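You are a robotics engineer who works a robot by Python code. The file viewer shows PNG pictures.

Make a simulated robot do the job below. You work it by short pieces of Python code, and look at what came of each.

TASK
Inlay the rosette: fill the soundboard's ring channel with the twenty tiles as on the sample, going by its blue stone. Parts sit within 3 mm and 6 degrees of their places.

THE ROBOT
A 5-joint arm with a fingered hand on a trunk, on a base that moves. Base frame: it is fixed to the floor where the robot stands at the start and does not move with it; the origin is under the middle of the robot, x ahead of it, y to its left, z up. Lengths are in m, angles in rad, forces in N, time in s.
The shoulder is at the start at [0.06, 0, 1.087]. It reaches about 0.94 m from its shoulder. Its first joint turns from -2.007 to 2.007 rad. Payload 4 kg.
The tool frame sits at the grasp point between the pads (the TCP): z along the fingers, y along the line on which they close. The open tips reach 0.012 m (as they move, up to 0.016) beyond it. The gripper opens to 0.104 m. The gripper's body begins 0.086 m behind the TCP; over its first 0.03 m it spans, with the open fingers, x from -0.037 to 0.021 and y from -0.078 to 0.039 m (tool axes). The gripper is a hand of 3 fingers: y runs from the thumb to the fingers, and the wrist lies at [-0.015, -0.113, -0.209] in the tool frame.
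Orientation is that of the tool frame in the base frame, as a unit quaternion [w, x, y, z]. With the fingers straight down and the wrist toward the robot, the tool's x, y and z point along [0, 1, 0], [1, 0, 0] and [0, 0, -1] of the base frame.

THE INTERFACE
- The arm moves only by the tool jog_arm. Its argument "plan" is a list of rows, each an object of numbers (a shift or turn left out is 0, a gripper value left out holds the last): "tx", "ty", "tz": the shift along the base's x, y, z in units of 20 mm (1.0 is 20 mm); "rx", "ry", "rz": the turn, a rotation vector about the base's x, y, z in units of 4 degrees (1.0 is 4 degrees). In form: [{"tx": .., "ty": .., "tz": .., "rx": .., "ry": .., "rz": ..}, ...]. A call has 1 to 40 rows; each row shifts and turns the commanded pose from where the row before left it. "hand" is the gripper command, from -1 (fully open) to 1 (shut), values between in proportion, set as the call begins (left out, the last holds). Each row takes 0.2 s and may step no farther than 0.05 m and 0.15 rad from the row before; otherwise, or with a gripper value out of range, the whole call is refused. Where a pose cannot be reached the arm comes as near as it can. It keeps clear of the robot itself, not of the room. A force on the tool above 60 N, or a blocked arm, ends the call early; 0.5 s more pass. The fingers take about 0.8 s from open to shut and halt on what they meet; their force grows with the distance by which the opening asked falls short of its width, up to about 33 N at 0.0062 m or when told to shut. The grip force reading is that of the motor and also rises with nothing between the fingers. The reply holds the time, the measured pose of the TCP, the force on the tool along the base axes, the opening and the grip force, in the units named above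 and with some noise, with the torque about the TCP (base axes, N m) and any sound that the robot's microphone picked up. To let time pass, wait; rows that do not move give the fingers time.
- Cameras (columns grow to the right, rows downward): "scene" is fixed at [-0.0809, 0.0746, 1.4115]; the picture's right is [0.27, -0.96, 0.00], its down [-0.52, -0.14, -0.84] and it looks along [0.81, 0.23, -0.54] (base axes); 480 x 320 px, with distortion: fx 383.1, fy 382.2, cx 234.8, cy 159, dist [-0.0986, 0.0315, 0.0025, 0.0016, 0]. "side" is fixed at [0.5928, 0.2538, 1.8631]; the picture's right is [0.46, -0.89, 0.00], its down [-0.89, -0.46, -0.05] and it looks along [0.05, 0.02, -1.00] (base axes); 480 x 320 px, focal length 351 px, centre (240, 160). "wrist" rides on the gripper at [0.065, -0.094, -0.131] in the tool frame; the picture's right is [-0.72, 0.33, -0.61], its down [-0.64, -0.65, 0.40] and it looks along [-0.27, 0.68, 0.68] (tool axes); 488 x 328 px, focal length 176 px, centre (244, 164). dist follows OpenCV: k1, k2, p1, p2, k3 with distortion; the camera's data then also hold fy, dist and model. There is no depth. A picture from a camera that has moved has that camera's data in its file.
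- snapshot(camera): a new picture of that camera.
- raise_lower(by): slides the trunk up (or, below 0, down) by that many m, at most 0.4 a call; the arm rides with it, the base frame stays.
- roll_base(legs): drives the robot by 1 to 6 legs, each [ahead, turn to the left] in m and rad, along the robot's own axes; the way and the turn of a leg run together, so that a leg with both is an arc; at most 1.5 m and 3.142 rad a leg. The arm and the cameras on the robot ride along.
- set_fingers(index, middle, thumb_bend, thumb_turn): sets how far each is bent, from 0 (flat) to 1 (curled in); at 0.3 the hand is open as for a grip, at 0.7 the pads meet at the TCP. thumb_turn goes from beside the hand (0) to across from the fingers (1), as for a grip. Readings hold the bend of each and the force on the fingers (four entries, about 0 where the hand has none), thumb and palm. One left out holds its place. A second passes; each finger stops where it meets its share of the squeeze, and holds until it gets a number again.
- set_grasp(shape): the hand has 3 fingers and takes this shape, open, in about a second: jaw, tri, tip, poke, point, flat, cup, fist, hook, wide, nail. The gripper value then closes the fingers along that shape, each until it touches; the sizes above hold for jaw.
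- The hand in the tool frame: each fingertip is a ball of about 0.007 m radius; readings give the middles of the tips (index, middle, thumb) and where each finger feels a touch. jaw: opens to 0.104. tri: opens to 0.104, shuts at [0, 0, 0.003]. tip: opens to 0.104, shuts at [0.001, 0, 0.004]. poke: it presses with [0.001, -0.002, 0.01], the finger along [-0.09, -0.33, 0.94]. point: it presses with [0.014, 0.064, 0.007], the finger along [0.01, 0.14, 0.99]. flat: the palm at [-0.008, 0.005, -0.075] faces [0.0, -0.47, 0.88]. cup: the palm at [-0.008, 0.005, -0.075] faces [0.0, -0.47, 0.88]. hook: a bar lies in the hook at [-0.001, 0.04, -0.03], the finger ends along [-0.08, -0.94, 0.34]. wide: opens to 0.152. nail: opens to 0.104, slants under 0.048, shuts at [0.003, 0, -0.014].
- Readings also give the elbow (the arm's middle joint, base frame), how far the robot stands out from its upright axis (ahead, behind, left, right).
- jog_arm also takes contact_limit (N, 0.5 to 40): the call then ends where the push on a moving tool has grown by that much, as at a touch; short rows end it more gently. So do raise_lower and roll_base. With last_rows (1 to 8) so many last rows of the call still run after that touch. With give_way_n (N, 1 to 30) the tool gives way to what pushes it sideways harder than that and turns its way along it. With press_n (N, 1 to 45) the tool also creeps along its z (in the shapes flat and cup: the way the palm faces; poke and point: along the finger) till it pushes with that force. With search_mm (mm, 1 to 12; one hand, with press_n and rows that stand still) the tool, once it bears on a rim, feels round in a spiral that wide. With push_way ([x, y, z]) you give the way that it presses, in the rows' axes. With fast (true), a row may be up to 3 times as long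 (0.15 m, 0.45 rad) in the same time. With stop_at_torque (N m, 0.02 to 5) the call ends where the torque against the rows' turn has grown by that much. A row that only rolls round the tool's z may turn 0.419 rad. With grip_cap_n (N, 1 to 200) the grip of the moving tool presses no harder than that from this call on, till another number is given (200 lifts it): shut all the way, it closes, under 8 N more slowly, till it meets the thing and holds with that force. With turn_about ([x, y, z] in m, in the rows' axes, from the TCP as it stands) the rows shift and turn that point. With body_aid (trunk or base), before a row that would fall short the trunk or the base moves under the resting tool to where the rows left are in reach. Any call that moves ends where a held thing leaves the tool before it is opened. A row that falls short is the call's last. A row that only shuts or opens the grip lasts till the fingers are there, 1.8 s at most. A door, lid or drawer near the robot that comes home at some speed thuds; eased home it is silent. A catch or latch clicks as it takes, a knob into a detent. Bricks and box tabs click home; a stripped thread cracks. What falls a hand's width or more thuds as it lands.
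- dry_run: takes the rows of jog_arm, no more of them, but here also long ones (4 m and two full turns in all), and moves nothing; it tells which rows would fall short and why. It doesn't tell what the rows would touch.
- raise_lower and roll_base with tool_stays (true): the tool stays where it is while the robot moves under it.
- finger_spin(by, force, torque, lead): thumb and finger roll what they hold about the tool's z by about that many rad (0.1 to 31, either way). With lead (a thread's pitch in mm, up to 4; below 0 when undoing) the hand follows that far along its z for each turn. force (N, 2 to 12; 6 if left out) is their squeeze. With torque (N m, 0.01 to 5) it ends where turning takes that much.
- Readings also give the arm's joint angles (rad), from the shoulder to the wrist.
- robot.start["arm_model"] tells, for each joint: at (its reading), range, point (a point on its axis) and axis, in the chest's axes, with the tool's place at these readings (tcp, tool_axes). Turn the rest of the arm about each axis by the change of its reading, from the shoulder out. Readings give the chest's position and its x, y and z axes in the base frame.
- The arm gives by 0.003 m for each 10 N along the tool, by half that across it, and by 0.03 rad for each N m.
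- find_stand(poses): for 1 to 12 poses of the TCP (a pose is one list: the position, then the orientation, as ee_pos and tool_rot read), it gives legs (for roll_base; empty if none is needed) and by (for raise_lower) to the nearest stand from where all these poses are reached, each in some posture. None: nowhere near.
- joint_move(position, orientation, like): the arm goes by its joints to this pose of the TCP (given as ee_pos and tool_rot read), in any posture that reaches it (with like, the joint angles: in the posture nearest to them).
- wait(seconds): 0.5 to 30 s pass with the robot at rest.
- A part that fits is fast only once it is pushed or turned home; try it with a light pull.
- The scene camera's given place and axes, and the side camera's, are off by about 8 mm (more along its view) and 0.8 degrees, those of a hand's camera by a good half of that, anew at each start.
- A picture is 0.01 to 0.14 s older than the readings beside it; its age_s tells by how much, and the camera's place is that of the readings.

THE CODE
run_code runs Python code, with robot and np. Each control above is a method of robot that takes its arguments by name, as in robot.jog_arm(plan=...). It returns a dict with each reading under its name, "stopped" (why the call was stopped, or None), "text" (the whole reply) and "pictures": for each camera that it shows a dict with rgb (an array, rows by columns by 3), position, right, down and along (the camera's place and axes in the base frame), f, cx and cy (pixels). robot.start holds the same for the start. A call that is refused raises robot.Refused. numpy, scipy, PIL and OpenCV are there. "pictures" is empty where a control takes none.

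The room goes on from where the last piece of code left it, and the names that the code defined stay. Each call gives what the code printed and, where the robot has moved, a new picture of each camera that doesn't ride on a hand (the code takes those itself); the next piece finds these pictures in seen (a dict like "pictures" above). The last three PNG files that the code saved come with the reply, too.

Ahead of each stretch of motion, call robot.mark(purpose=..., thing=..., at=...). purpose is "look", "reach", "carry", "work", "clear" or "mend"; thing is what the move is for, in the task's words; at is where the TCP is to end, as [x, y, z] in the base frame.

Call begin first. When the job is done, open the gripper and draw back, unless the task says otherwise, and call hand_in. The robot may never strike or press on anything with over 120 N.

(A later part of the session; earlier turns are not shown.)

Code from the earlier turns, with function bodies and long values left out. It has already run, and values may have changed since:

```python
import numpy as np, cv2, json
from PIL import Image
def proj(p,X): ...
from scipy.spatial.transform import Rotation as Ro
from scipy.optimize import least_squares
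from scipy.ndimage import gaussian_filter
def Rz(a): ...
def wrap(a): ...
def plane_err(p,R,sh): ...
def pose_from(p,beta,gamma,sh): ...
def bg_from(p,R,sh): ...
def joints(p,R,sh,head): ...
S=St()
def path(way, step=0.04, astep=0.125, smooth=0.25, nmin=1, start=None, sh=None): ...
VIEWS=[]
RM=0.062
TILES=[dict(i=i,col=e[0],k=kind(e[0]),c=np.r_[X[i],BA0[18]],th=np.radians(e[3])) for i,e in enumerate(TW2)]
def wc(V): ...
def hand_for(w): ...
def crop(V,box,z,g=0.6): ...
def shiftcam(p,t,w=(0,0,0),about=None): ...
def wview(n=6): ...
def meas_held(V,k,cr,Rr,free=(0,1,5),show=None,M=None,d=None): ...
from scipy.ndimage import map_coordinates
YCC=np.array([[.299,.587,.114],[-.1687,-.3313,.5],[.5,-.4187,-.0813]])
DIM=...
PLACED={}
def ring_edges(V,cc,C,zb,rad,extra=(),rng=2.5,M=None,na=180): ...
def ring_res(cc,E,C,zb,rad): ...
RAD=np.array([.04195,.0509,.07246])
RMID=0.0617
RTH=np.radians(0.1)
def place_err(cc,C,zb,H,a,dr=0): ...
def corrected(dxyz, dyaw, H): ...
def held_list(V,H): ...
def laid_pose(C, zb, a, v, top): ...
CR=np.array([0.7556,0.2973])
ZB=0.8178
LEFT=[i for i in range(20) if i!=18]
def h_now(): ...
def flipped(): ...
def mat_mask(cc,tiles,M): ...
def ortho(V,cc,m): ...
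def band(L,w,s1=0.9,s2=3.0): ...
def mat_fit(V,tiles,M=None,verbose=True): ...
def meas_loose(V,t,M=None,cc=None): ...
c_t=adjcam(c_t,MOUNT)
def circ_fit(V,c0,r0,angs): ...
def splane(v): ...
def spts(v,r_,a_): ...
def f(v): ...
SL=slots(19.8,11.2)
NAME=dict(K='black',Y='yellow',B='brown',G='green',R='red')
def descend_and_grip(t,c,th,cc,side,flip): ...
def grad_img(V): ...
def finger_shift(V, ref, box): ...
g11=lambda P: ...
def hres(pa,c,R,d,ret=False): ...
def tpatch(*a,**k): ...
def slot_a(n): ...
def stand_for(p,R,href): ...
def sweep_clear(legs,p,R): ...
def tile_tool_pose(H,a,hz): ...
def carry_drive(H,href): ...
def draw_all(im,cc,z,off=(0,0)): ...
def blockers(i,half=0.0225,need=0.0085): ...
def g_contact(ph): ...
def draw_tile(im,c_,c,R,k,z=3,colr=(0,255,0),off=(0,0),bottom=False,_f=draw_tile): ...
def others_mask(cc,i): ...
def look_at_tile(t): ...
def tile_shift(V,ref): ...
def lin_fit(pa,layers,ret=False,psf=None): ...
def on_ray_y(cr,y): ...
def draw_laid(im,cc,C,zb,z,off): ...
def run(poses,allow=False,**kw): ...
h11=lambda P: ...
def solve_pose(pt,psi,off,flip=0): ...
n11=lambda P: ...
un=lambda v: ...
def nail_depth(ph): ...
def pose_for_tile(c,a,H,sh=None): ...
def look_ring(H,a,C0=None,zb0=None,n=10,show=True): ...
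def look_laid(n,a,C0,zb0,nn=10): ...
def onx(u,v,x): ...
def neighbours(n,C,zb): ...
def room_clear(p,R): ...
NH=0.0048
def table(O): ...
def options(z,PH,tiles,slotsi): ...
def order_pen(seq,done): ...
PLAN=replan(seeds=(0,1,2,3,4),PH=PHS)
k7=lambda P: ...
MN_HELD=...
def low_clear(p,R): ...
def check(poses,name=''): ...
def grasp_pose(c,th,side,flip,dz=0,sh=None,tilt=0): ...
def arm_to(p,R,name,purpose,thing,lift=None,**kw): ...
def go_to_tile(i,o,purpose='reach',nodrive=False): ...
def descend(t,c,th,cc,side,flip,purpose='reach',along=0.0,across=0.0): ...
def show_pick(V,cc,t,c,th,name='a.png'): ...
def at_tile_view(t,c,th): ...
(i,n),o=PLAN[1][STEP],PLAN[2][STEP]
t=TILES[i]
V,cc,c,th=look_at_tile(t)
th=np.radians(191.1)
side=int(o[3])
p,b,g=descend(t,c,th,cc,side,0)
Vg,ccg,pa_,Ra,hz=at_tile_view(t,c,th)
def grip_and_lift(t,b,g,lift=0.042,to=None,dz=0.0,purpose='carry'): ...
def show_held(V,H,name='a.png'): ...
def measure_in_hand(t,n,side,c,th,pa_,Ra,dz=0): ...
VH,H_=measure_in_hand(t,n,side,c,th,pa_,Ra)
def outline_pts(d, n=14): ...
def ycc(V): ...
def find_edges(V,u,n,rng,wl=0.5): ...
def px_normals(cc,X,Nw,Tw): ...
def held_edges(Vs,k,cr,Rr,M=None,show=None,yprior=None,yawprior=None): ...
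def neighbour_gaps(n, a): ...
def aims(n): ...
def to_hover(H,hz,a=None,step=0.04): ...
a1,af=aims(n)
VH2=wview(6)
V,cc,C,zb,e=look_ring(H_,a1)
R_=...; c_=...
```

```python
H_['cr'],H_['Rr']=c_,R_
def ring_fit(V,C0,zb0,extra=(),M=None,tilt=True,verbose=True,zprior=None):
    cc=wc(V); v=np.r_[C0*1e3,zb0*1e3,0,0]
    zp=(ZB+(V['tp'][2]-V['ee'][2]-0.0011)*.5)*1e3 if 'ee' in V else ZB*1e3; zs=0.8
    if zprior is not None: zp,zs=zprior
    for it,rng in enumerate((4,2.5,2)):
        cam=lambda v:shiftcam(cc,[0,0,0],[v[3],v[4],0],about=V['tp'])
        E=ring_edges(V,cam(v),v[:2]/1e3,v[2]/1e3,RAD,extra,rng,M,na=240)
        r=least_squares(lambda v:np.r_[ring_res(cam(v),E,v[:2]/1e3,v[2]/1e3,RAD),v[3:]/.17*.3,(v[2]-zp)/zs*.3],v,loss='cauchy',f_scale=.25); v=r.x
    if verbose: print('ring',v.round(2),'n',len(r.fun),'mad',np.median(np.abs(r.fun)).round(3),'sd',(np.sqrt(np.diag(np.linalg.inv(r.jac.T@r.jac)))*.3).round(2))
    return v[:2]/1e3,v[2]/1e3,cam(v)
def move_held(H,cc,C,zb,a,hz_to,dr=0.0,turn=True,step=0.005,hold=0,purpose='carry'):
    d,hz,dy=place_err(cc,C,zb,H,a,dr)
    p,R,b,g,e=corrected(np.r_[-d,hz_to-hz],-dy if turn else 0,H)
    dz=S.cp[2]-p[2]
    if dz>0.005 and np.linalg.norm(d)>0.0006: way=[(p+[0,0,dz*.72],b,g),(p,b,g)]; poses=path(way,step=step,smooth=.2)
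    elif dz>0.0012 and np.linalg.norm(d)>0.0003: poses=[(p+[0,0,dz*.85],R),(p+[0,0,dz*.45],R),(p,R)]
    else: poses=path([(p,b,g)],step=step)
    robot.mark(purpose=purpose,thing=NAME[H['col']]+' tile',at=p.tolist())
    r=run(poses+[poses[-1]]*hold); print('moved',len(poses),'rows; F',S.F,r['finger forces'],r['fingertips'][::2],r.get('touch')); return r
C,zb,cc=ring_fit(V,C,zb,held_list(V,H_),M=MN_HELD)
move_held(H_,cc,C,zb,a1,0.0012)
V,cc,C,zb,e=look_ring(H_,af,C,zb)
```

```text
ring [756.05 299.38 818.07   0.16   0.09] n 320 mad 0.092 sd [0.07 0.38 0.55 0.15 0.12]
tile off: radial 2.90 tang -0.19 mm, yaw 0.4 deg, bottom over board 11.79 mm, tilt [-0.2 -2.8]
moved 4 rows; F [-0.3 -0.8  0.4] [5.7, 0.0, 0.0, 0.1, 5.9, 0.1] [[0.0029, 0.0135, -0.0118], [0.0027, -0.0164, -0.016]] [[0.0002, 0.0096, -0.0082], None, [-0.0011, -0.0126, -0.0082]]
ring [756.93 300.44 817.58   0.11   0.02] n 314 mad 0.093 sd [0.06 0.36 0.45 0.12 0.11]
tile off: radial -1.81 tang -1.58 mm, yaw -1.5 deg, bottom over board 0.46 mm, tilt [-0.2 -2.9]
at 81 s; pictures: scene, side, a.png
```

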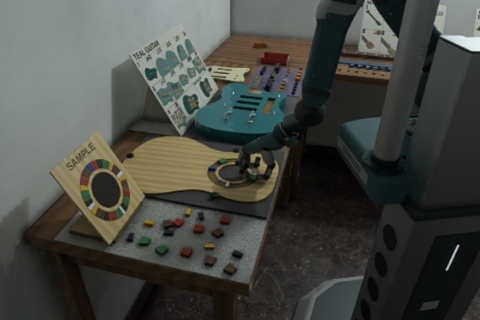

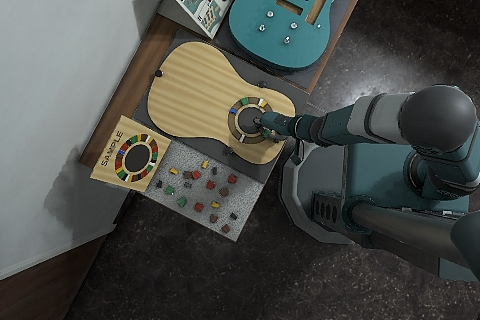

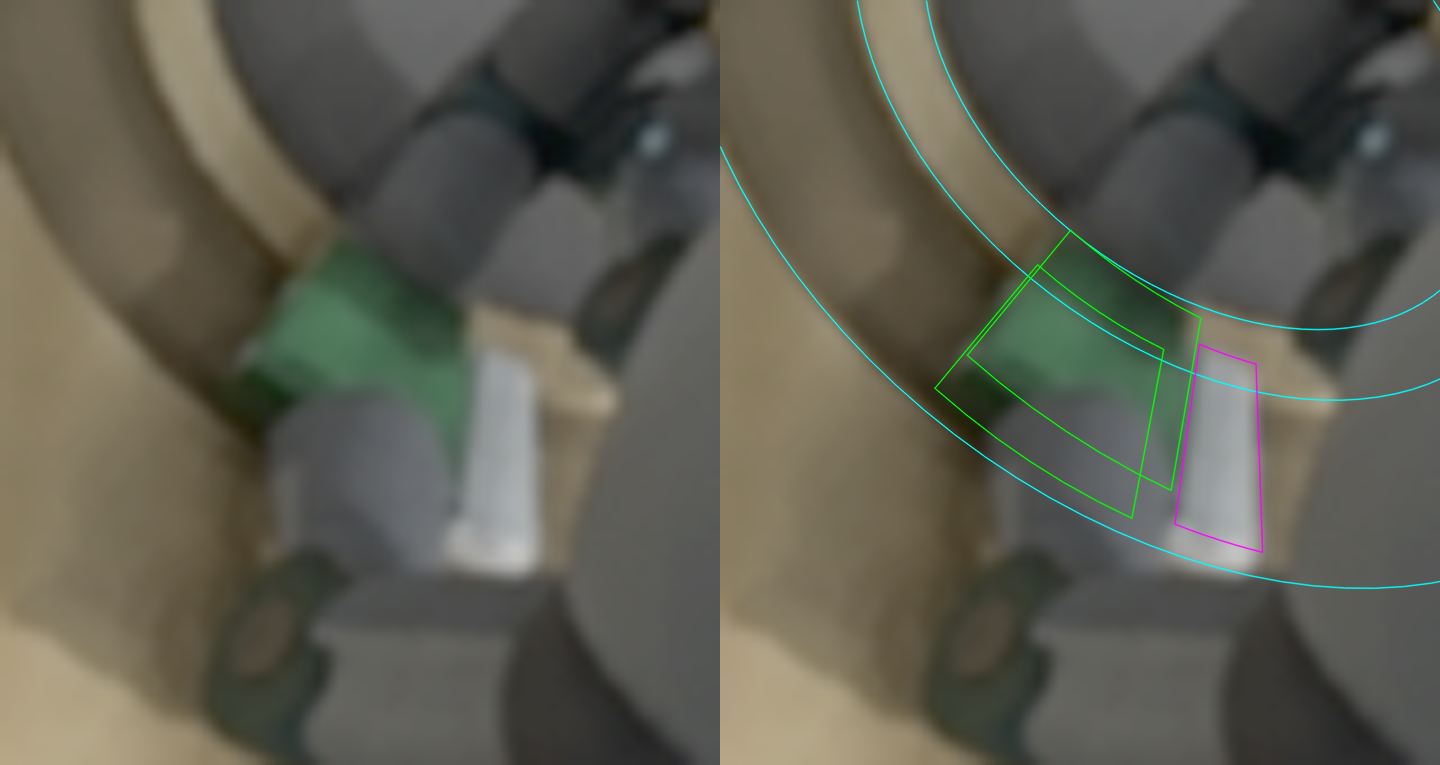

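```python
Va,Vb=VIEWS[-2],VIEWS[-1]
print('cmd dp',(Vb['cp']-Va['cp'])*1e3,'ee dp',(Vb['ee']-Va['ee'])*1e3,'cam dp',(Vb['tp']-Va['tp'])*1e3,'fk dp',(Vb['fk']-Va['fk'])*1e3)
def ikq(p,R):
    b,g,_=bg_from(p,R,S.sh); return joints(p,pose_from(p,b,g,S.sh)[0],S.sh,S.head)
print('reported dq',Vb['q']-Va['q'],'cmd dq',ikq(Vb['cp'],Vb['tR'])-ikq(Va['cp'],Va['tR']))
print('q',Vb['q'],'ik of cmd',ikq(S.cp,S.cR),'plane err',plane_err(S.cp,S.cR,S.sh),'rot err',np.degrees(Ro.from_matrix(Vb['tR']@S.cR.T).as_rotvec()))
print(robot.dry_run(plan=[{'tz':0.0}])['text']); print([(S.cp+S.cR@t_).round(4) for t_ in S.tips]); print([(S.p+S.R@t_).round(4) for t_ in S.tips])
for Va,Vb in zip(VIEWS[:-1],VIEWS[1:]):
    if 'cp' in Va and np.linalg.norm(Vb['cp']-Va['cp'])<0.06: print(Vb['t'],'cmd',((Vb['cp']-Va['cp'])*1e3).round(1),'ee-cmd',((Vb['ee']-Va['ee']-Vb['cp']+Va['cp'])*1e3).round(1),'cam-cmd',((Vb['tp']-Va['tp']-Vb['cp']+Va['cp'])*1e3).round(1),'fk-cmd',((Vb['fk']-Va['fk']-Vb['cp']+Va['cp'])*1e3).round(1),'dq',((Vb['q']-Va['q'])*1e3).round())
```

```text
cmd dp [  0.919    2.7736 -10.5784] ee dp [  2.1   4.3 -11.4] cam dp [  2.1587   5.5918 -11.8141] fk dp [  1.5481   3.7042 -11.9157]
reported dq [ 0.005  0.046 -0.021 -0.021  0.002] cmd dq [ 0.0034  0.0421 -0.015  -0.028   0.0061]
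q [-1.306  0.545  2.475 -0.574  0.44 ] ik of cmd [-1.307   0.5419  2.4753 -0.5719  0.4443] plane err 0.00018913873183606933 rot err [ 0.0491 -0.0481  0.0147]
every row is in reach
fingertips at the last pose, as now bent (base frame): [[0.741, 0.255, 0.826], [0.761, 0.233, 0.866], [0.736, 0.225, 0.829]]
[array([0.7404, 0.2531, 0.8267]), array([0.7601, 0.2319, 0.8668]), array([0.7351, 0.2237, 0.8306])]
[array([0.7419, 0.2544, 0.8266]), array([0.7614, 0.2332, 0.8668]), array([0.7366, 0.2249, 0.8305])]
20.2 cmd [ 0.  0. 50.] ee-cmd [-1.4 -0.2 -0.5] cam-cmd [-1.4 -0.4 -0.3] fk-cmd [-1.2 -0.8 -0.7] dq [   0. -137.   23.  112.   -7.]
28.6 cmd [  3.1  -2.4 -23.7] ee-cmd [-0.4 -0.7  0.4] cam-cmd [-0.7 -0.5 -0.3] fk-cmd [0.  0.2 0.1] dq [  7.  43.  -3. -44.  30.]
30.6 cmd [ 0.2  2.9 -5. ] ee-cmd [ 2.2 -1.9  0.7] cam-cmd [ 2.4 -1.3  0.6] fk-cmd [ 1.  -1.6  0.4] dq [  0.  14. -12.  -2.   0.]
31.3 cmd [-1.6 -1.6 -0.5] ee-cmd [-0.  -0.7 -0.1] cam-cmd [ 1.  -0.6  0.8] fk-cmd [ 0.8 -1.4  0.2] dq [ 2. -7. 15. -8. -2.]
32.2 cmd [-0.6  0.6 -2. ] ee-cmd [ 0.1 -0.2  1.9] cam-cmd [ 0.2 -0.3  1.9] fk-cmd [ 0.2 -0.9  1.5] dq [ 0.  2. -1.  0.  2.]
34.0 cmd [ 0.  0. 40.] ee-cmd [-1.2 -0.5 -2.3] cam-cmd [-1.3 -1.6 -4.2] fk-cmd [-0.4 -0.5 -2. ] dq [  0. -75.  19.  54.   0.]
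37.1 cmd [ -4.5  -3.1 -30.4] ee-cmd [-0.5 -0.7 -0.6] cam-cmd [-0.8  0.2 -1.8] fk-cmd [-1.8  0.1 -0.5] dq [ -7.  50.  12. -63.   7.]
39.9 cmd [  8.9 -11.3  50. ] ee-cmd [-1.1  1.8 -2.4] cam-cmd [0.1 1.  0.1] fk-cmd [ 0.2  0.1 -1.7] dq [  19. -113.   51.   61.    4.]
43.6 cmd [-32.9 -30.6  -1.4] ee-cmd [ 0.  -2.5  0.9] cam-cmd [-1.1 -2.1 -0.4] fk-cmd [-2.2 -1.2 -0. ] dq [ 54. -45.  94. -52.   0.]
46.5 cmd [  2.8  -0.7 -29.4] ee-cmd [ 1.7 -1.  -0.2] cam-cmd [ 0.1 -0.3 -0.2] fk-cmd [ 1.6 -0.4  0.8] dq [  6.  62.  -2. -61.  -4.]
49.5 cmd [ 0.  0. 45.] ee-cmd [-0.5 -0.7 -0.1] cam-cmd [-0.8  0.9 -0.5] fk-cmd [ 0.   0.1 -0.4] dq [   0. -103.   16.   89.    0.]
58.2 cmd [ 0.7  1.8 -1. ] ee-cmd [-1.2  0.1  0.4] cam-cmd [-0.4 -1.8  0.8] fk-cmd [-0.4 -1.8 -0.3] dq [ 0.  2.  0. -3.  0.]
59.9 cmd [ -5.5 -13.5   5.3] ee-cmd [-2.4 -3.4 -2.1] cam-cmd [-1.3 -4.  -1.9] fk-cmd [-2.4 -1.6 -1.2] dq [  12.  -33.   42.    0. -164.]
61.3 cmd [  2.5   2.4 -32.6] ee-cmd [ 1.   0.1 -0.6] cam-cmd [ 0.7  1.2 -0.2] fk-cmd [ 2.2 -0.5  0.1] dq [ -2.  80. -60. -20.  -9.]
62.4 cmd [-2.   0.1 -1. ] ee-cmd [-0.7 -0.1  1.7] cam-cmd [ 0.8 -1.1  1. ] fk-cmd [-0.2  1.1  1.7] dq [-2. -9. 16. -7.  0.]
63.9 cmd [ 5.6 14.1  0.9] ee-cmd [-0.9  0.   0.9] cam-cmd [-1.5  0.9 -0.5] fk-cmd [-1.9 -0.8 -1.6] dq [-10.   5.   9. -35. 173.]
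64.4 cmd [ 1.1  0.1 -0.3] ee-cmd [-0.9  0.1  0.3] cam-cmd [-1.1  0.   0.3] fk-cmd [-0.4 -0.1  1.2] dq [ 0.  0. -2.  0.  0.]
65.8 cmd [0. 0. 0.] ee-cmd [ 2.1  0.3 -2.6] cam-cmd [ 0.6 -0.3  0.3] fk-cmd [ 0.6  0.3 -0.1] dq [ 0.  2. -4.  2.  0.]
66.9 cmd [-3.1 -0.3 29.5] ee-cmd [ 0.7 -0.2  1.8] cam-cmd [1.6 0.4 0.3] fk-cmd [1.6 0.1 0.8] dq [  0. -63.  32.  32.   2.]
72.1 cmd [ -5.3  15.5 -41.8] ee-cmd [0.7 1.6 0.2] cam-cmd [0.7 1.2 0.4] fk-cmd [ 0.8 -1.1 -0.3] dq [ -26.  138.  -21. -129.  119.]
75.0 cmd [ 0.  0. 42.] ee-cmd [-0.4  1.7 -0.4] cam-cmd [-0.9  0.3 -0.2] fk-cmd [0.3 1.3 1. ] dq [  -2. -131.   25.  103.    0.]
81.4 cmd [  0.9   2.8 -10.6] ee-cmd [ 1.2  1.5 -0.8] cam-cmd [ 1.2  2.8 -1.2] fk-cmd [ 0.6  0.9 -1.3] dq [  5.  46. -21. -21.   2.]
at 81 s; pictures: scene, side
```

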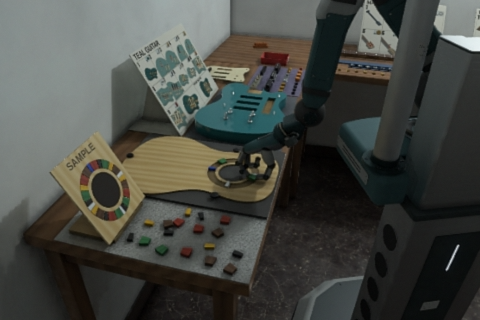

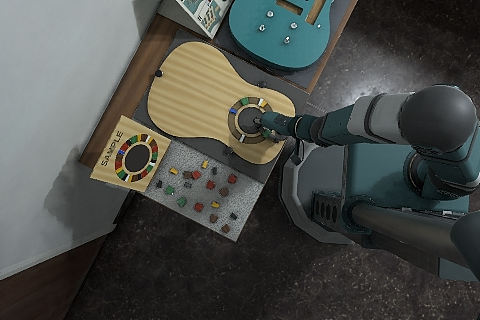

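```python
import inspect
print(DIM); print([(s['col'],s['k'],round(np.degrees(slot_a(i)),1)) for i,s in enumerate(SL)]); print(PLACED)
```

```text
{'W': array([0.0104, 0.1728, 0.0103, 0.008 ]), 'N': array([0.0104, 0.0977, 0.0055, 0.008 ]), 'S': array([0.0107, 0.0681, 0.0042, 0.008 ])}
[('R', 'W', np.float64(76.1)), ('K', 'N', np.float64(60.6)), ('G', 'W', np.float64(45.1)), ('Y', 'N', np.float64(29.6)), ('B', 'W', np.float64(14.1)), ('Y', 'N', np.float64(-9.6)), ('B', 'W', np.float64(-25.1)), ('R', 'W', np.float64(-44.9)), ('G', 'W', np.float64(-64.7)), ('K', 'N', np.float64(-80.2)), ('G', 'W', np.float64(-103.9)), ('R', 'W', np.float64(-123.7)), ('K', 'N', np.float64(-139.2)), ('B', 'W', np.float64(-154.7)), ('Y', 'N', np.float64(-170.2)), ('K', 'N', np.float64(-189.6)), ('G', 'W', np.float64(-205.1)), ('Y', 'N', np.float64(-220.6)), ('R', 'W', np.float64(-236.1)), ('B', 'W', np.float64(-255.9))]
{2: {'xy': array([0.0435, 0.0437]), 'th': np.float64(0.7874343872389602), 'a': np.float64(0.7874343872389602), 'i': 18}, 5: {'xy': array([ 0.0608, -0.0103]), 'th': np.float64(-0.1675516081914556), 'a': np.float64(-0.1675516081914556), 'i': 9}}
at 81 s; pictures: none, as the robot has not moved
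```

```python
move_held(H_,cc,C,zb,af,-0.0018)
V,cc,C,zb,e=look_ring(H_,af,C,zb)
```

```text
tile off: radial -1.81 tang -1.58 mm, yaw -1.5 deg, bottom over board 0.46 mm, tilt [-0.2 -2.9]
moved 3 rows; F [-0.9 -1.1  1.6] [5.4, 0.0, 0.0, 0.0, 6.8, 0.1] [[0.0029, 0.0135, -0.0118], [0.0033, -0.017, -0.0145]] [[-0.0001, 0.0089, -0.0081], None, [-0.0012, -0.0119, -0.0078]]
ring [756.07 298.95 816.87   0.19   0.05] n 315 mad 0.083 sd [0.06 0.38 0.45 0.13 0.11]
tile off: radial -0.85 tang -0.01 mm, yaw 0.0 deg, bottom over board -2.07 mm, tilt [-0.3 -1.7]
at 82 s; pictures: scene, side, a.png
```

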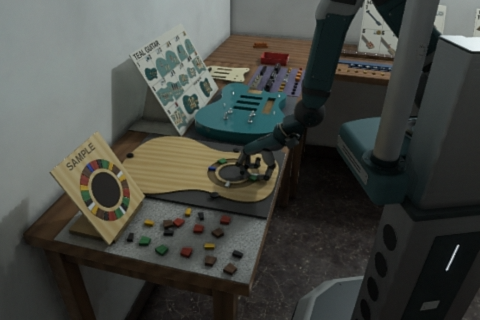

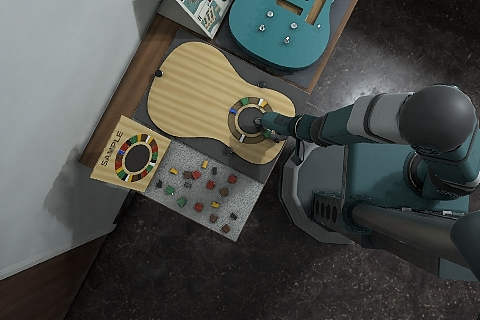

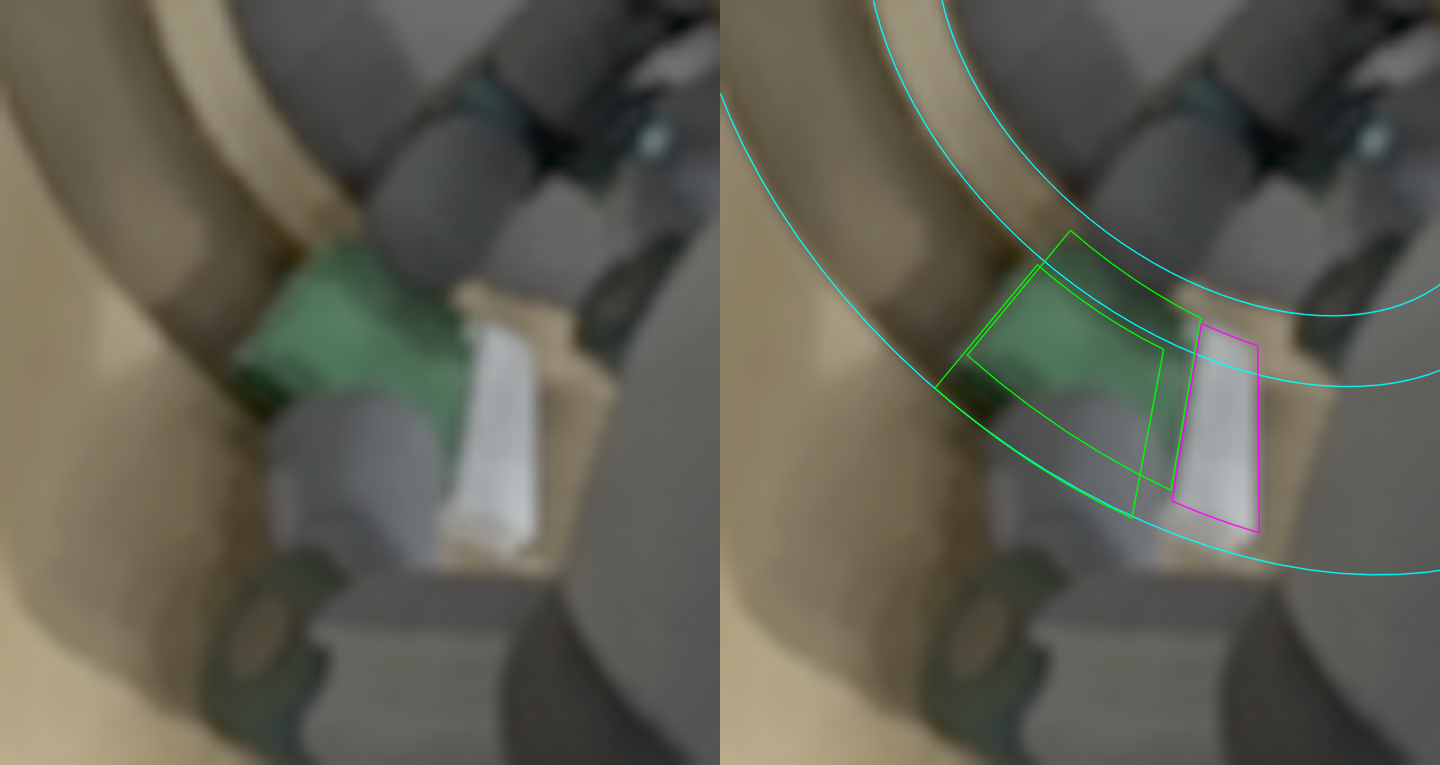

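```python
for r in S.log[-7:]: print(r['clock'],r['wrist_force'],r['finger forces'],r['fingertips'][::2],r.get('touch'))
print((H_['cr']*1e3).round(2))
c2,R2=held_edges([V],H_['k'],H_['cr'],H_['Rr'],show='b.png')
Va=VIEWS[-2]; bx=(222,162,282,227)
Image.fromarray(np.hstack([crop(Va,bx,11),crop(V,bx,11)])).save('a.png')
```

```text
72.1 [-0.1, -0.3, -0.2] [0.0, 0.1, 0.0, 0.0, 0.1, 0.1] [[0.0015, 0.022, -0.0127], [0.0016, -0.0231, -0.015]] None
73.6 [-0.9, -0.2, 2.0] [5.7, 0.1, 0.1, 0.0, 6.5, 0.0] [[0.0032, 0.0144, -0.0135], [0.0031, -0.0172, -0.015]] [[-0.0005, 0.0088, -0.0082], None, [-0.0009, -0.0125, -0.0085]]
75.0 [1.3, 0.1, 0.3] [6.2, 0.0, 0.0, 0.0, 6.4, 0.0] [[0.0032, 0.0144, -0.0135], [0.0031, -0.0172, -0.015]] [[-0.0008, 0.0095, -0.0079], None, [-0.0002, -0.0121, -0.008]]
79.0 [0.0, 0.4, 0.4] [5.4, 0.0, 0.1, 0.0, 5.4, 0.0] [[0.0032, 0.0144, -0.0135], [0.0031, -0.0172, -0.015]] [[-0.0002, 0.0092, -0.0083], None, [-0.0005, -0.0124, -0.0079]]
80.3 [0.2, -0.7, 0.0] [5.4, 0.0, 0.0, 0.1, 5.3, 0.0] [[0.0032, 0.0144, -0.0135], [0.0031, -0.0172, -0.015]] [[-0.0006, 0.0091, -0.008], None, [0.0003, -0.0125, -0.0081]]
81.4 [-0.3, -0.8, 0.4] [5.7, 0.0, 0.0, 0.1, 5.9, 0.1] [[0.0029, 0.0135, -0.0118], [0.0027, -0.0164, -0.016]] [[0.0002, 0.0096, -0.0082], None, [-0.0011, -0.0126, -0.0082]]
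82.3 [-0.9, -1.1, 1.6] [5.4, 0.0, 0.0, 0.0, 6.8, 0.1] [[0.0029, 0.0135, -0.0118], [0.0033, -0.017, -0.0145]] [[-0.0001, 0.0089, -0.0081], None, [-0.0012, -0.0119, -0.0078]]
[-0.64  1.05 -8.21]
edges: n 28 c [-0.71  1.89 -8.22] yaw 1.3 grow 0.61 px sd [0.46 0.14 1.8  0.14] mad 0.10
at 82 s; pictures: b.png, a.png
```

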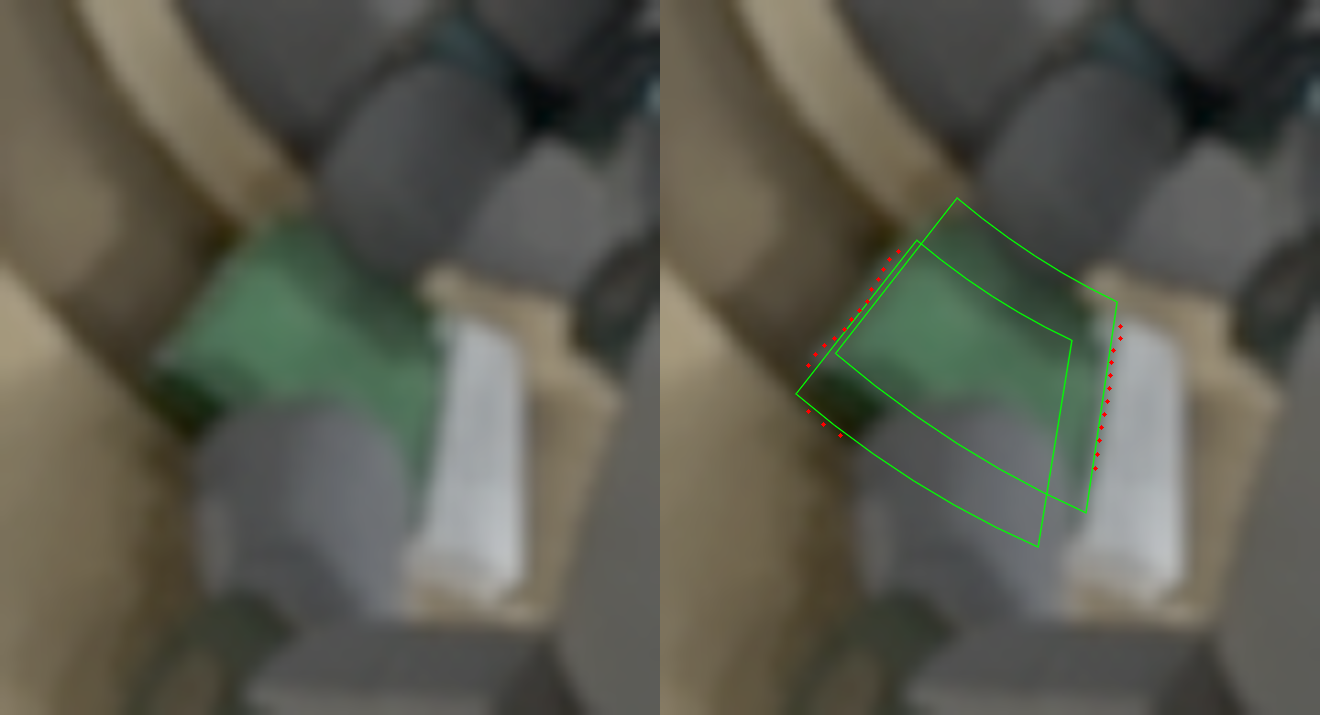

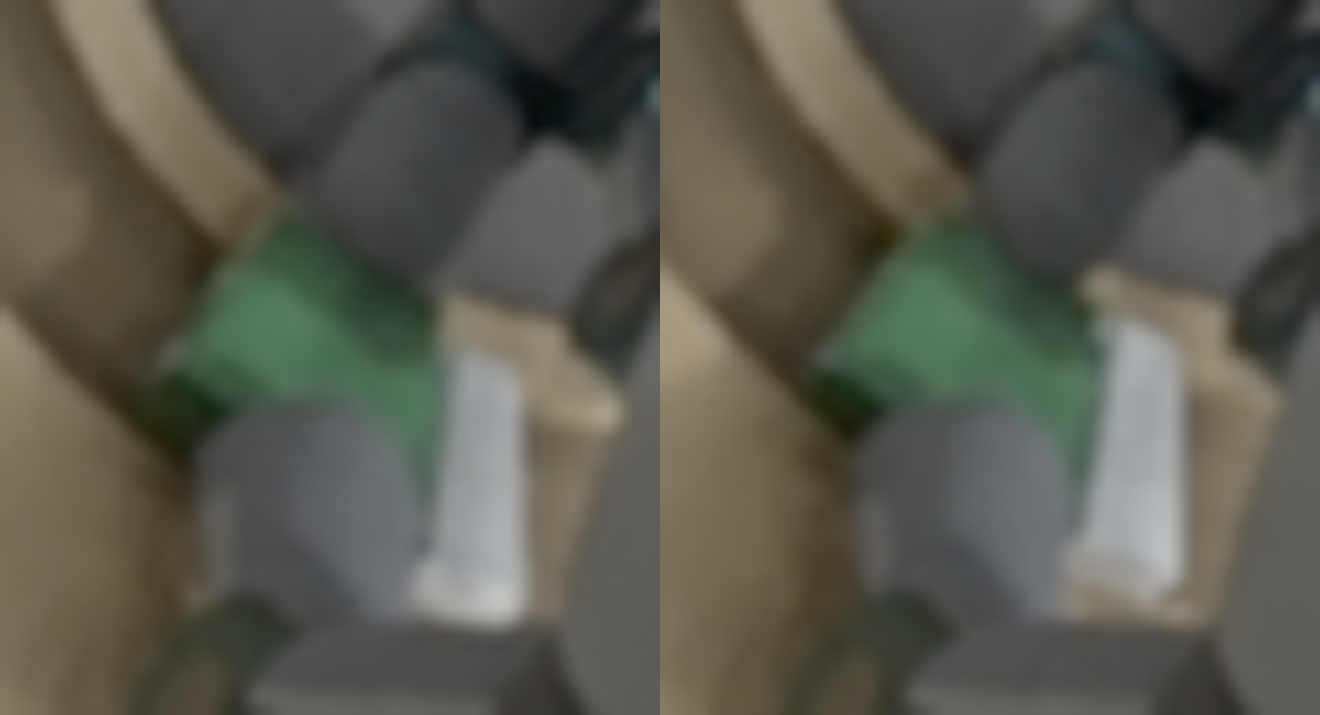

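```python
robot.mark(purpose='clear',thing='green tile',at=S.cp.tolist())
r=run([(S.cp,S.cR)]*2,hand=hand_for(0.029)); print(S.F,r['finger forces'],r['fingertips'][::2])
V,cc,C,zb=look_laid(10,af,C,zb); PLACED[10]['i']=19
```

```text
[0.7 0.3 0.1] [0.0, 0.0, 0.0, 0.1, 0.0, 0.1] [[0.0019, 0.0214, -0.0125], [0.0018, -0.0226, -0.015]]
ring [756.11 299.08 816.75   0.18   0.07] n 304 mad 0.086 sd [0.06 0.38 0.46 0.13 0.12]
at 83 s; pictures: scene, side, a.png
```

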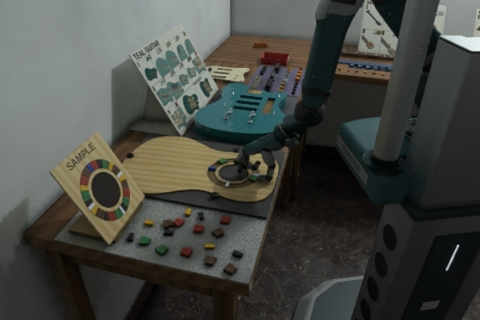

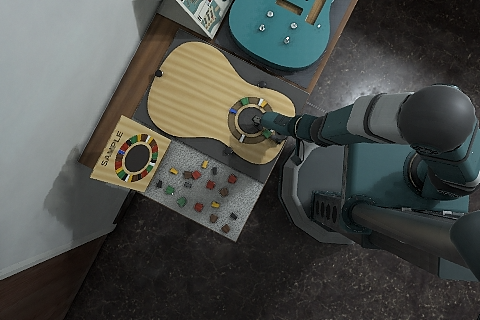

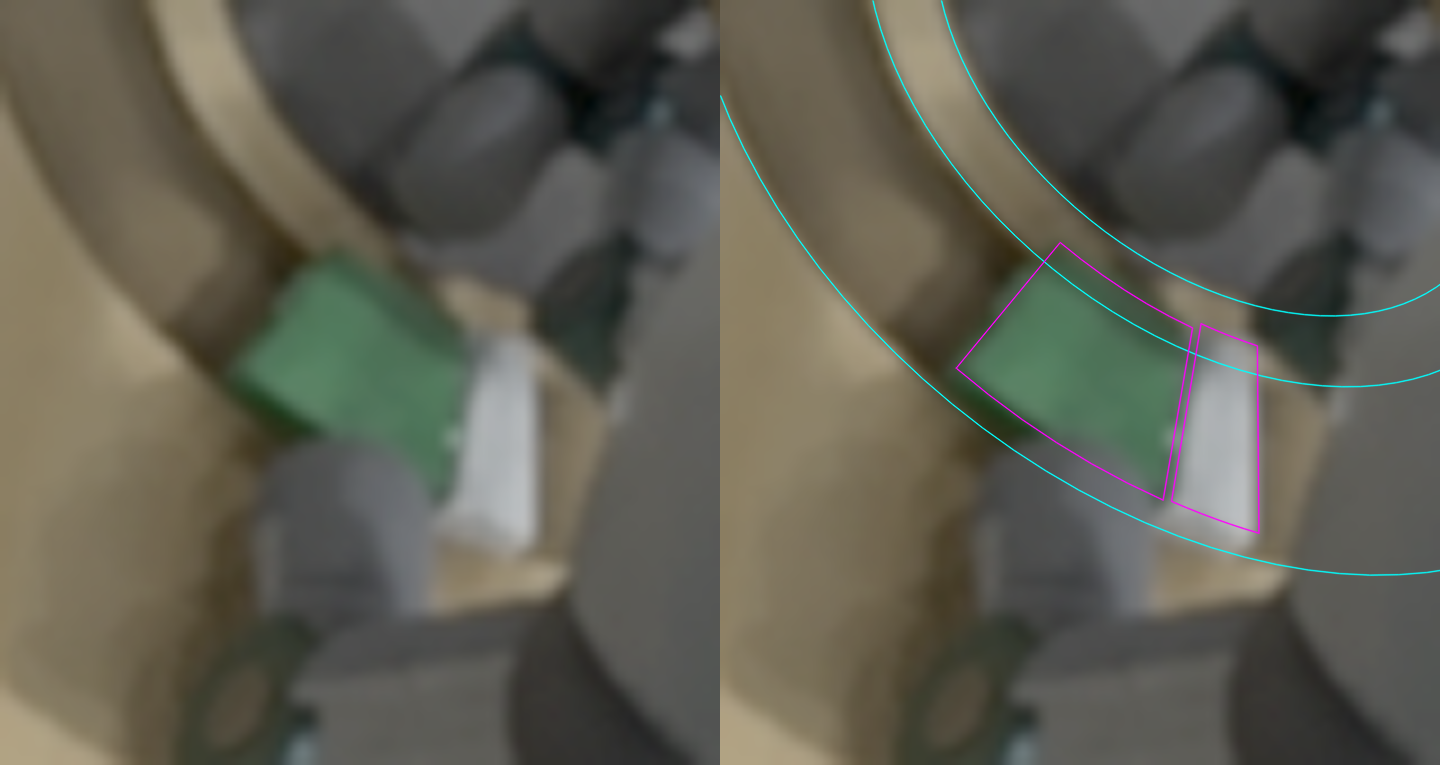

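```python
STEP=1; (i,n),o=PLAN[1][STEP],PLAN[2][STEP]; t=TILES[i]; side=int(o[3]); print(i,n,np.degrees(o[:3]),o[3:])
go_to_tile(i,o)
V,cc,c,th=look_at_tile(t); show_pick(V,cc,t,c,th); print(np.degrees(h_now()))
```

```text
13 3 [ 12.734  -30.6713  12.    ] [0. 0. 0. 0. 0.]
legs [[-0.084, -0.171]] end [ 0.6833 -0.2207] 12.7 clear 0.146 margin 0.15 cost 0.2
pre-drive pose [0.4787 0.258  0.8433] hand clearance 0.166
reach rows 9 room 0.086 low 0.046 joint margin 0.08
drove: off by mm [-0.7 -0. ] deg 0.06 stopped None
mat: shift [-0.07 -3.31  2.04] turn [-0.09  0.21 -0.11] ncc 0.75 n 12530
tile moved [0.  0.4 0. ] 1.4 arm off [ 2.  -1.5  2. ]
12.785486421385894
at 87 s; pictures: scene, side, a.png
```

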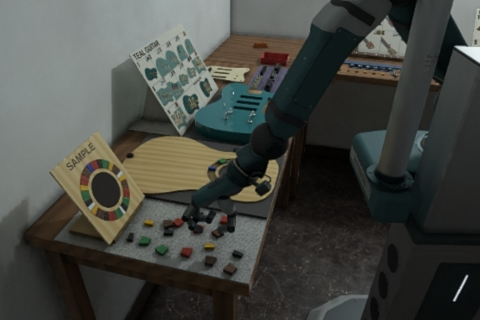

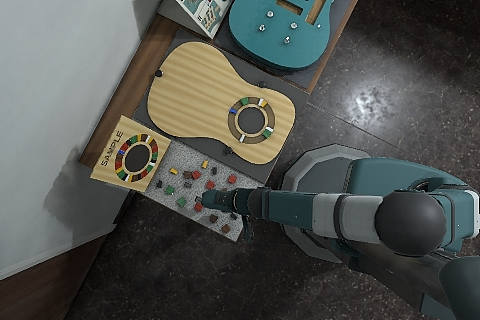

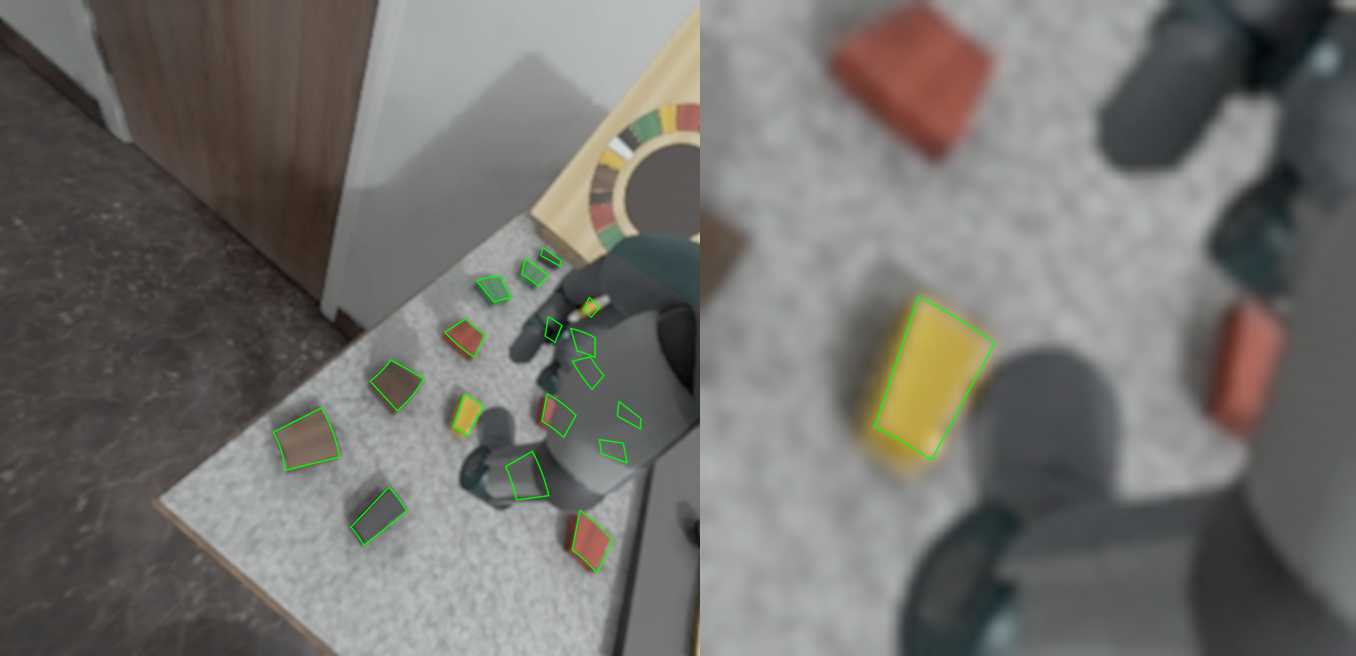

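```python
p,b,g=descend(t,c,th,cc,side,int(o[4]))
Vg,ccg,pa_,Ra,hz=at_tile_view(t,c,th)
```

```text
down rows 5 room 0.154 low 0.014 joint margin 0.15
at tile: lean 11.5 F [-0.8 -0.1 -1.1] [0.0, 0.0, 0.1, 0.1, 0.1, 0.0] None
mat: shift [-0.02 -3.93  0.35] turn [-0.14  0.04 -0.02] ncc 0.62 n 10323
tile from pinch: along 0.1 across 0.6 mm, yaw 0.1; nails over mat 4.22 mm
at 88 s; pictures: scene, side, a.png
```

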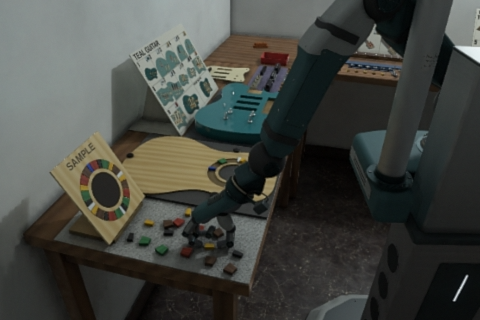

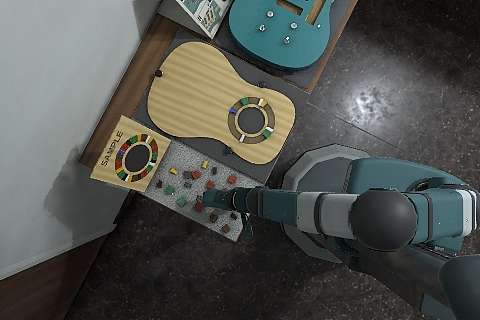

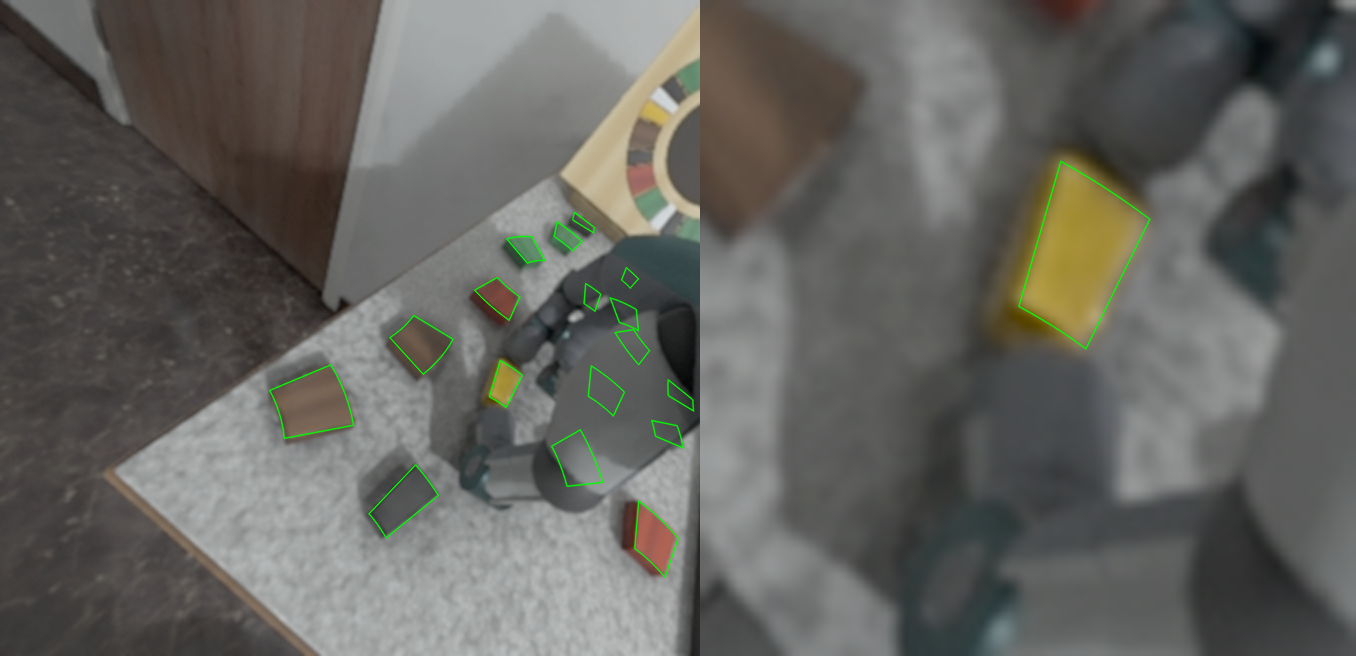

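```python
grip_and_lift(t,b,g,dz=0.0004)
VH,H_=measure_in_hand(t,n,side,c,th,pa_,Ra,dz=0.0003)
H_['cr'],H_['Rr']=held_edges([VH],t['k'],H_['cr0'],H_['Rr0'],show='a.png')
```

```text
gripped: spacing 31.5 [4.7, 0.0, 0.0, 0.0, 5.8, 0.0] [[0.0027, 0.0153, -0.0128], [0.0036, -0.0162, -0.0145]] [[-0.0011, 0.0095, -0.01], None, [-0.0003, -0.0108, -0.0086]] [ 0.5 -0.6  0.8]
lift rows 5 room 0.154 low 0.020 joint margin 0.15
lifted: spacing 31.5 [5.4, 0.1, 0.0, 0.1, 5.5, 0.0] [[0.0027, 0.0153, -0.0128], [0.0036, -0.0162, -0.0145]] [[0.0, 0.0099, -0.0089], None, [0.0007, -0.0103, -0.0081]]
in hand: before [ 0.2  3.1 -8.2] fit [ 1.15  2.1  -7.98] yaw change -0.1 sd [0.18 0.05 0.09] yaw to pinch -0.0
edges: n 21 c [-0.04 10.74 -8.26] yaw -0.9 grow -0.33 px sd [1.5  0.24 2.43 0.25] mad 0.12
at 91 s; pictures: scene, side, b.png, a.png
```

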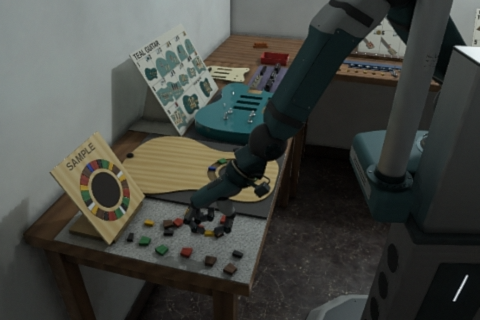

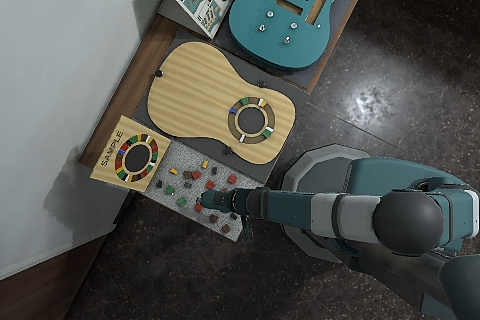

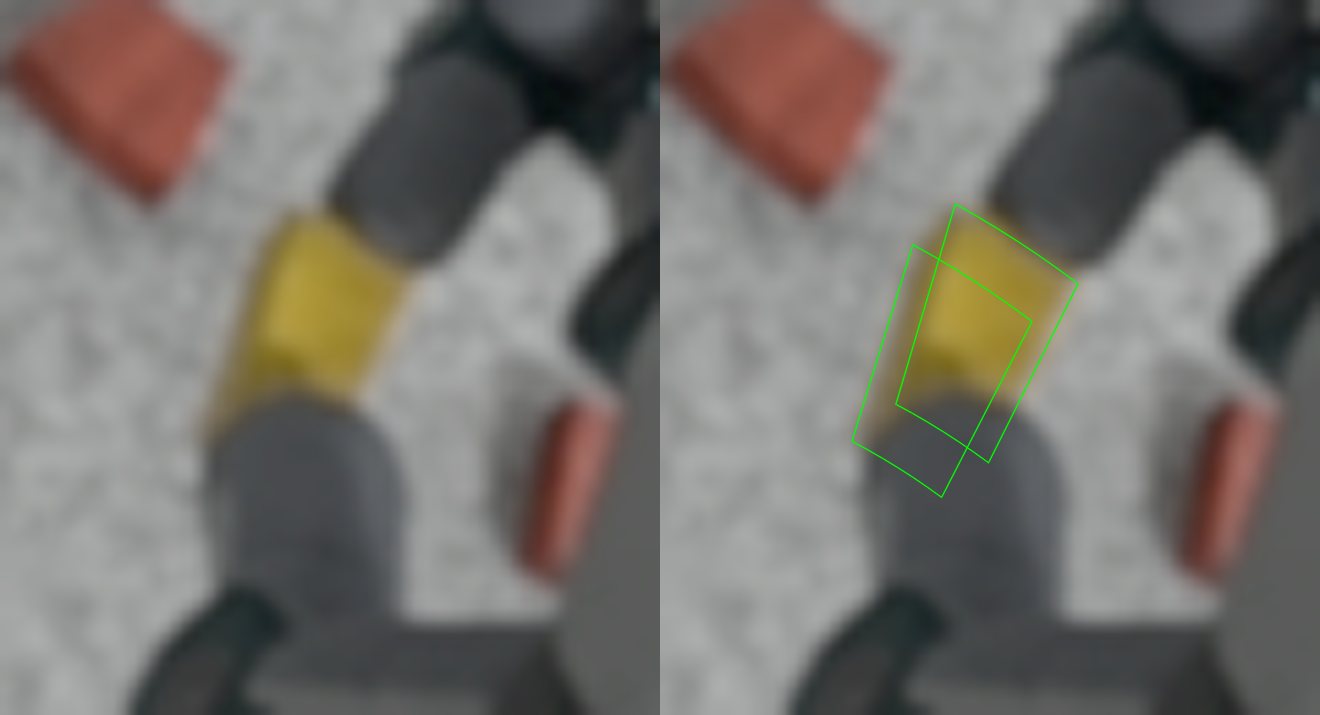

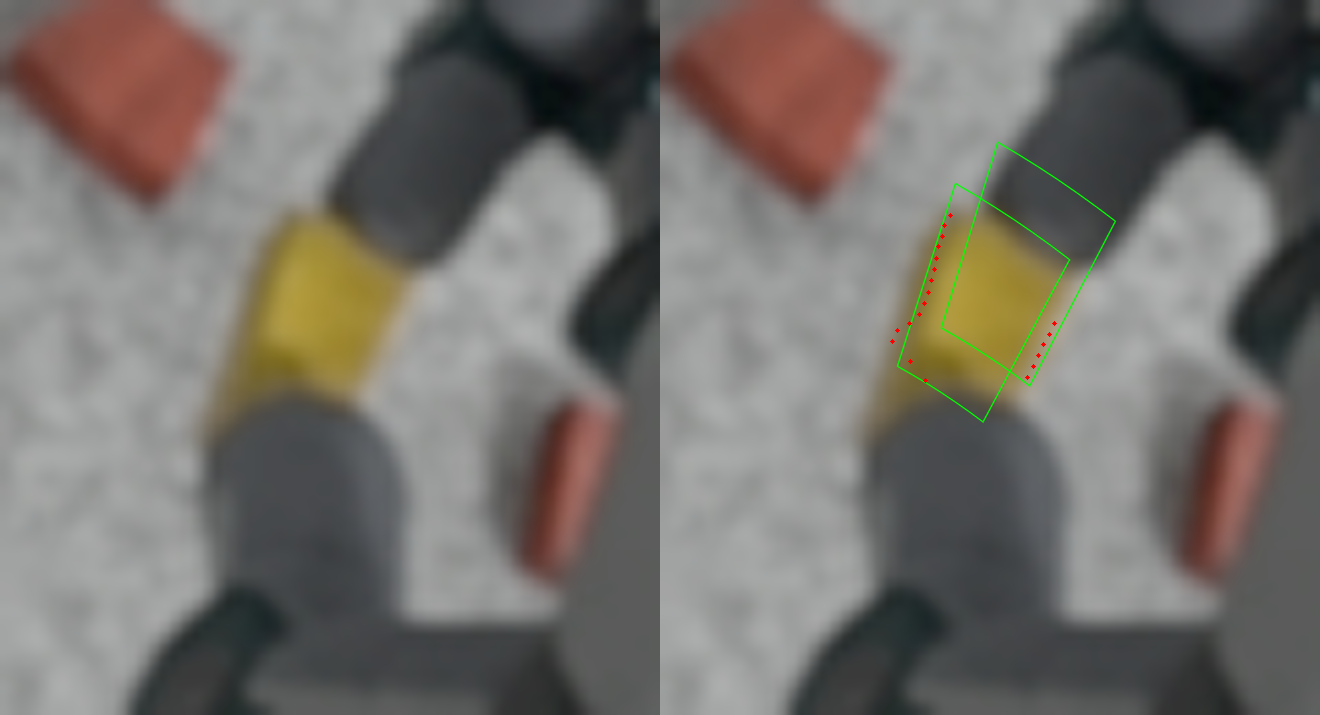

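```python
VH,H_=measure_in_hand(t,n,side,c,th,pa_,Ra,dz=0.0003)
a1,af=aims(n); print(np.degrees([a1,af])); S.cp=(VH['tp']+VH['ee'])/2
carry_drive(H_,np.degrees(o[1])); VH2=wview(6)
to_hover(H_,0.011,a1); V,cc,C,zb,e=look_ring(H_,a1)
```

```text
in hand: before [ 0.2  3.1 -8.2] fit [ 1.15  2.1  -7.97] yaw change 0.3 sd [0.17 0.05 0.1 ] yaw to pinch 0.3
[28.5408 29.9337]
legs [[-0.428, -0.781]] end [ 0.2704 -0.1495] -32.0 clear 0.061 margin 0.62 cost 0.1
h -31.612747052078838 hand clearance 0.11422518068051898
drove: off by mm [ 3.6 -3.8] deg 0.5 stopped None
[5.0, 0.1, 0.0, 0.1, 5.2, 0.1] [[0.0027, 0.0153, -0.0128], [-0.0091, -0.0029, -0.0578], [0.0036, -0.0162, -0.0145]]
tile roll 1.1 deg
carry rows 10 room 0.053 low 0.040 joint margin 0.19
[5.0, 0.0, 0.0, 0.0, 5.2, 0.0] [[0.0027, 0.0153, -0.0128], [0.0036, -0.0162, -0.0145]] [[0.0012, 0.0098, -0.0093], None, [-0.0002, -0.0111, -0.0092]]
ring [754.77 296.16 817.63  -0.12   0.07] n 327 mad 0.106 sd [0.07 0.06 0.19 0.13 0.16]
tile off: radial 1.29 tang 3.04 mm, yaw -0.1 deg, bottom over board 11.26 mm, tilt [-0.7  1. ]
at 96 s; pictures: scene, side, b.png, a.png
```

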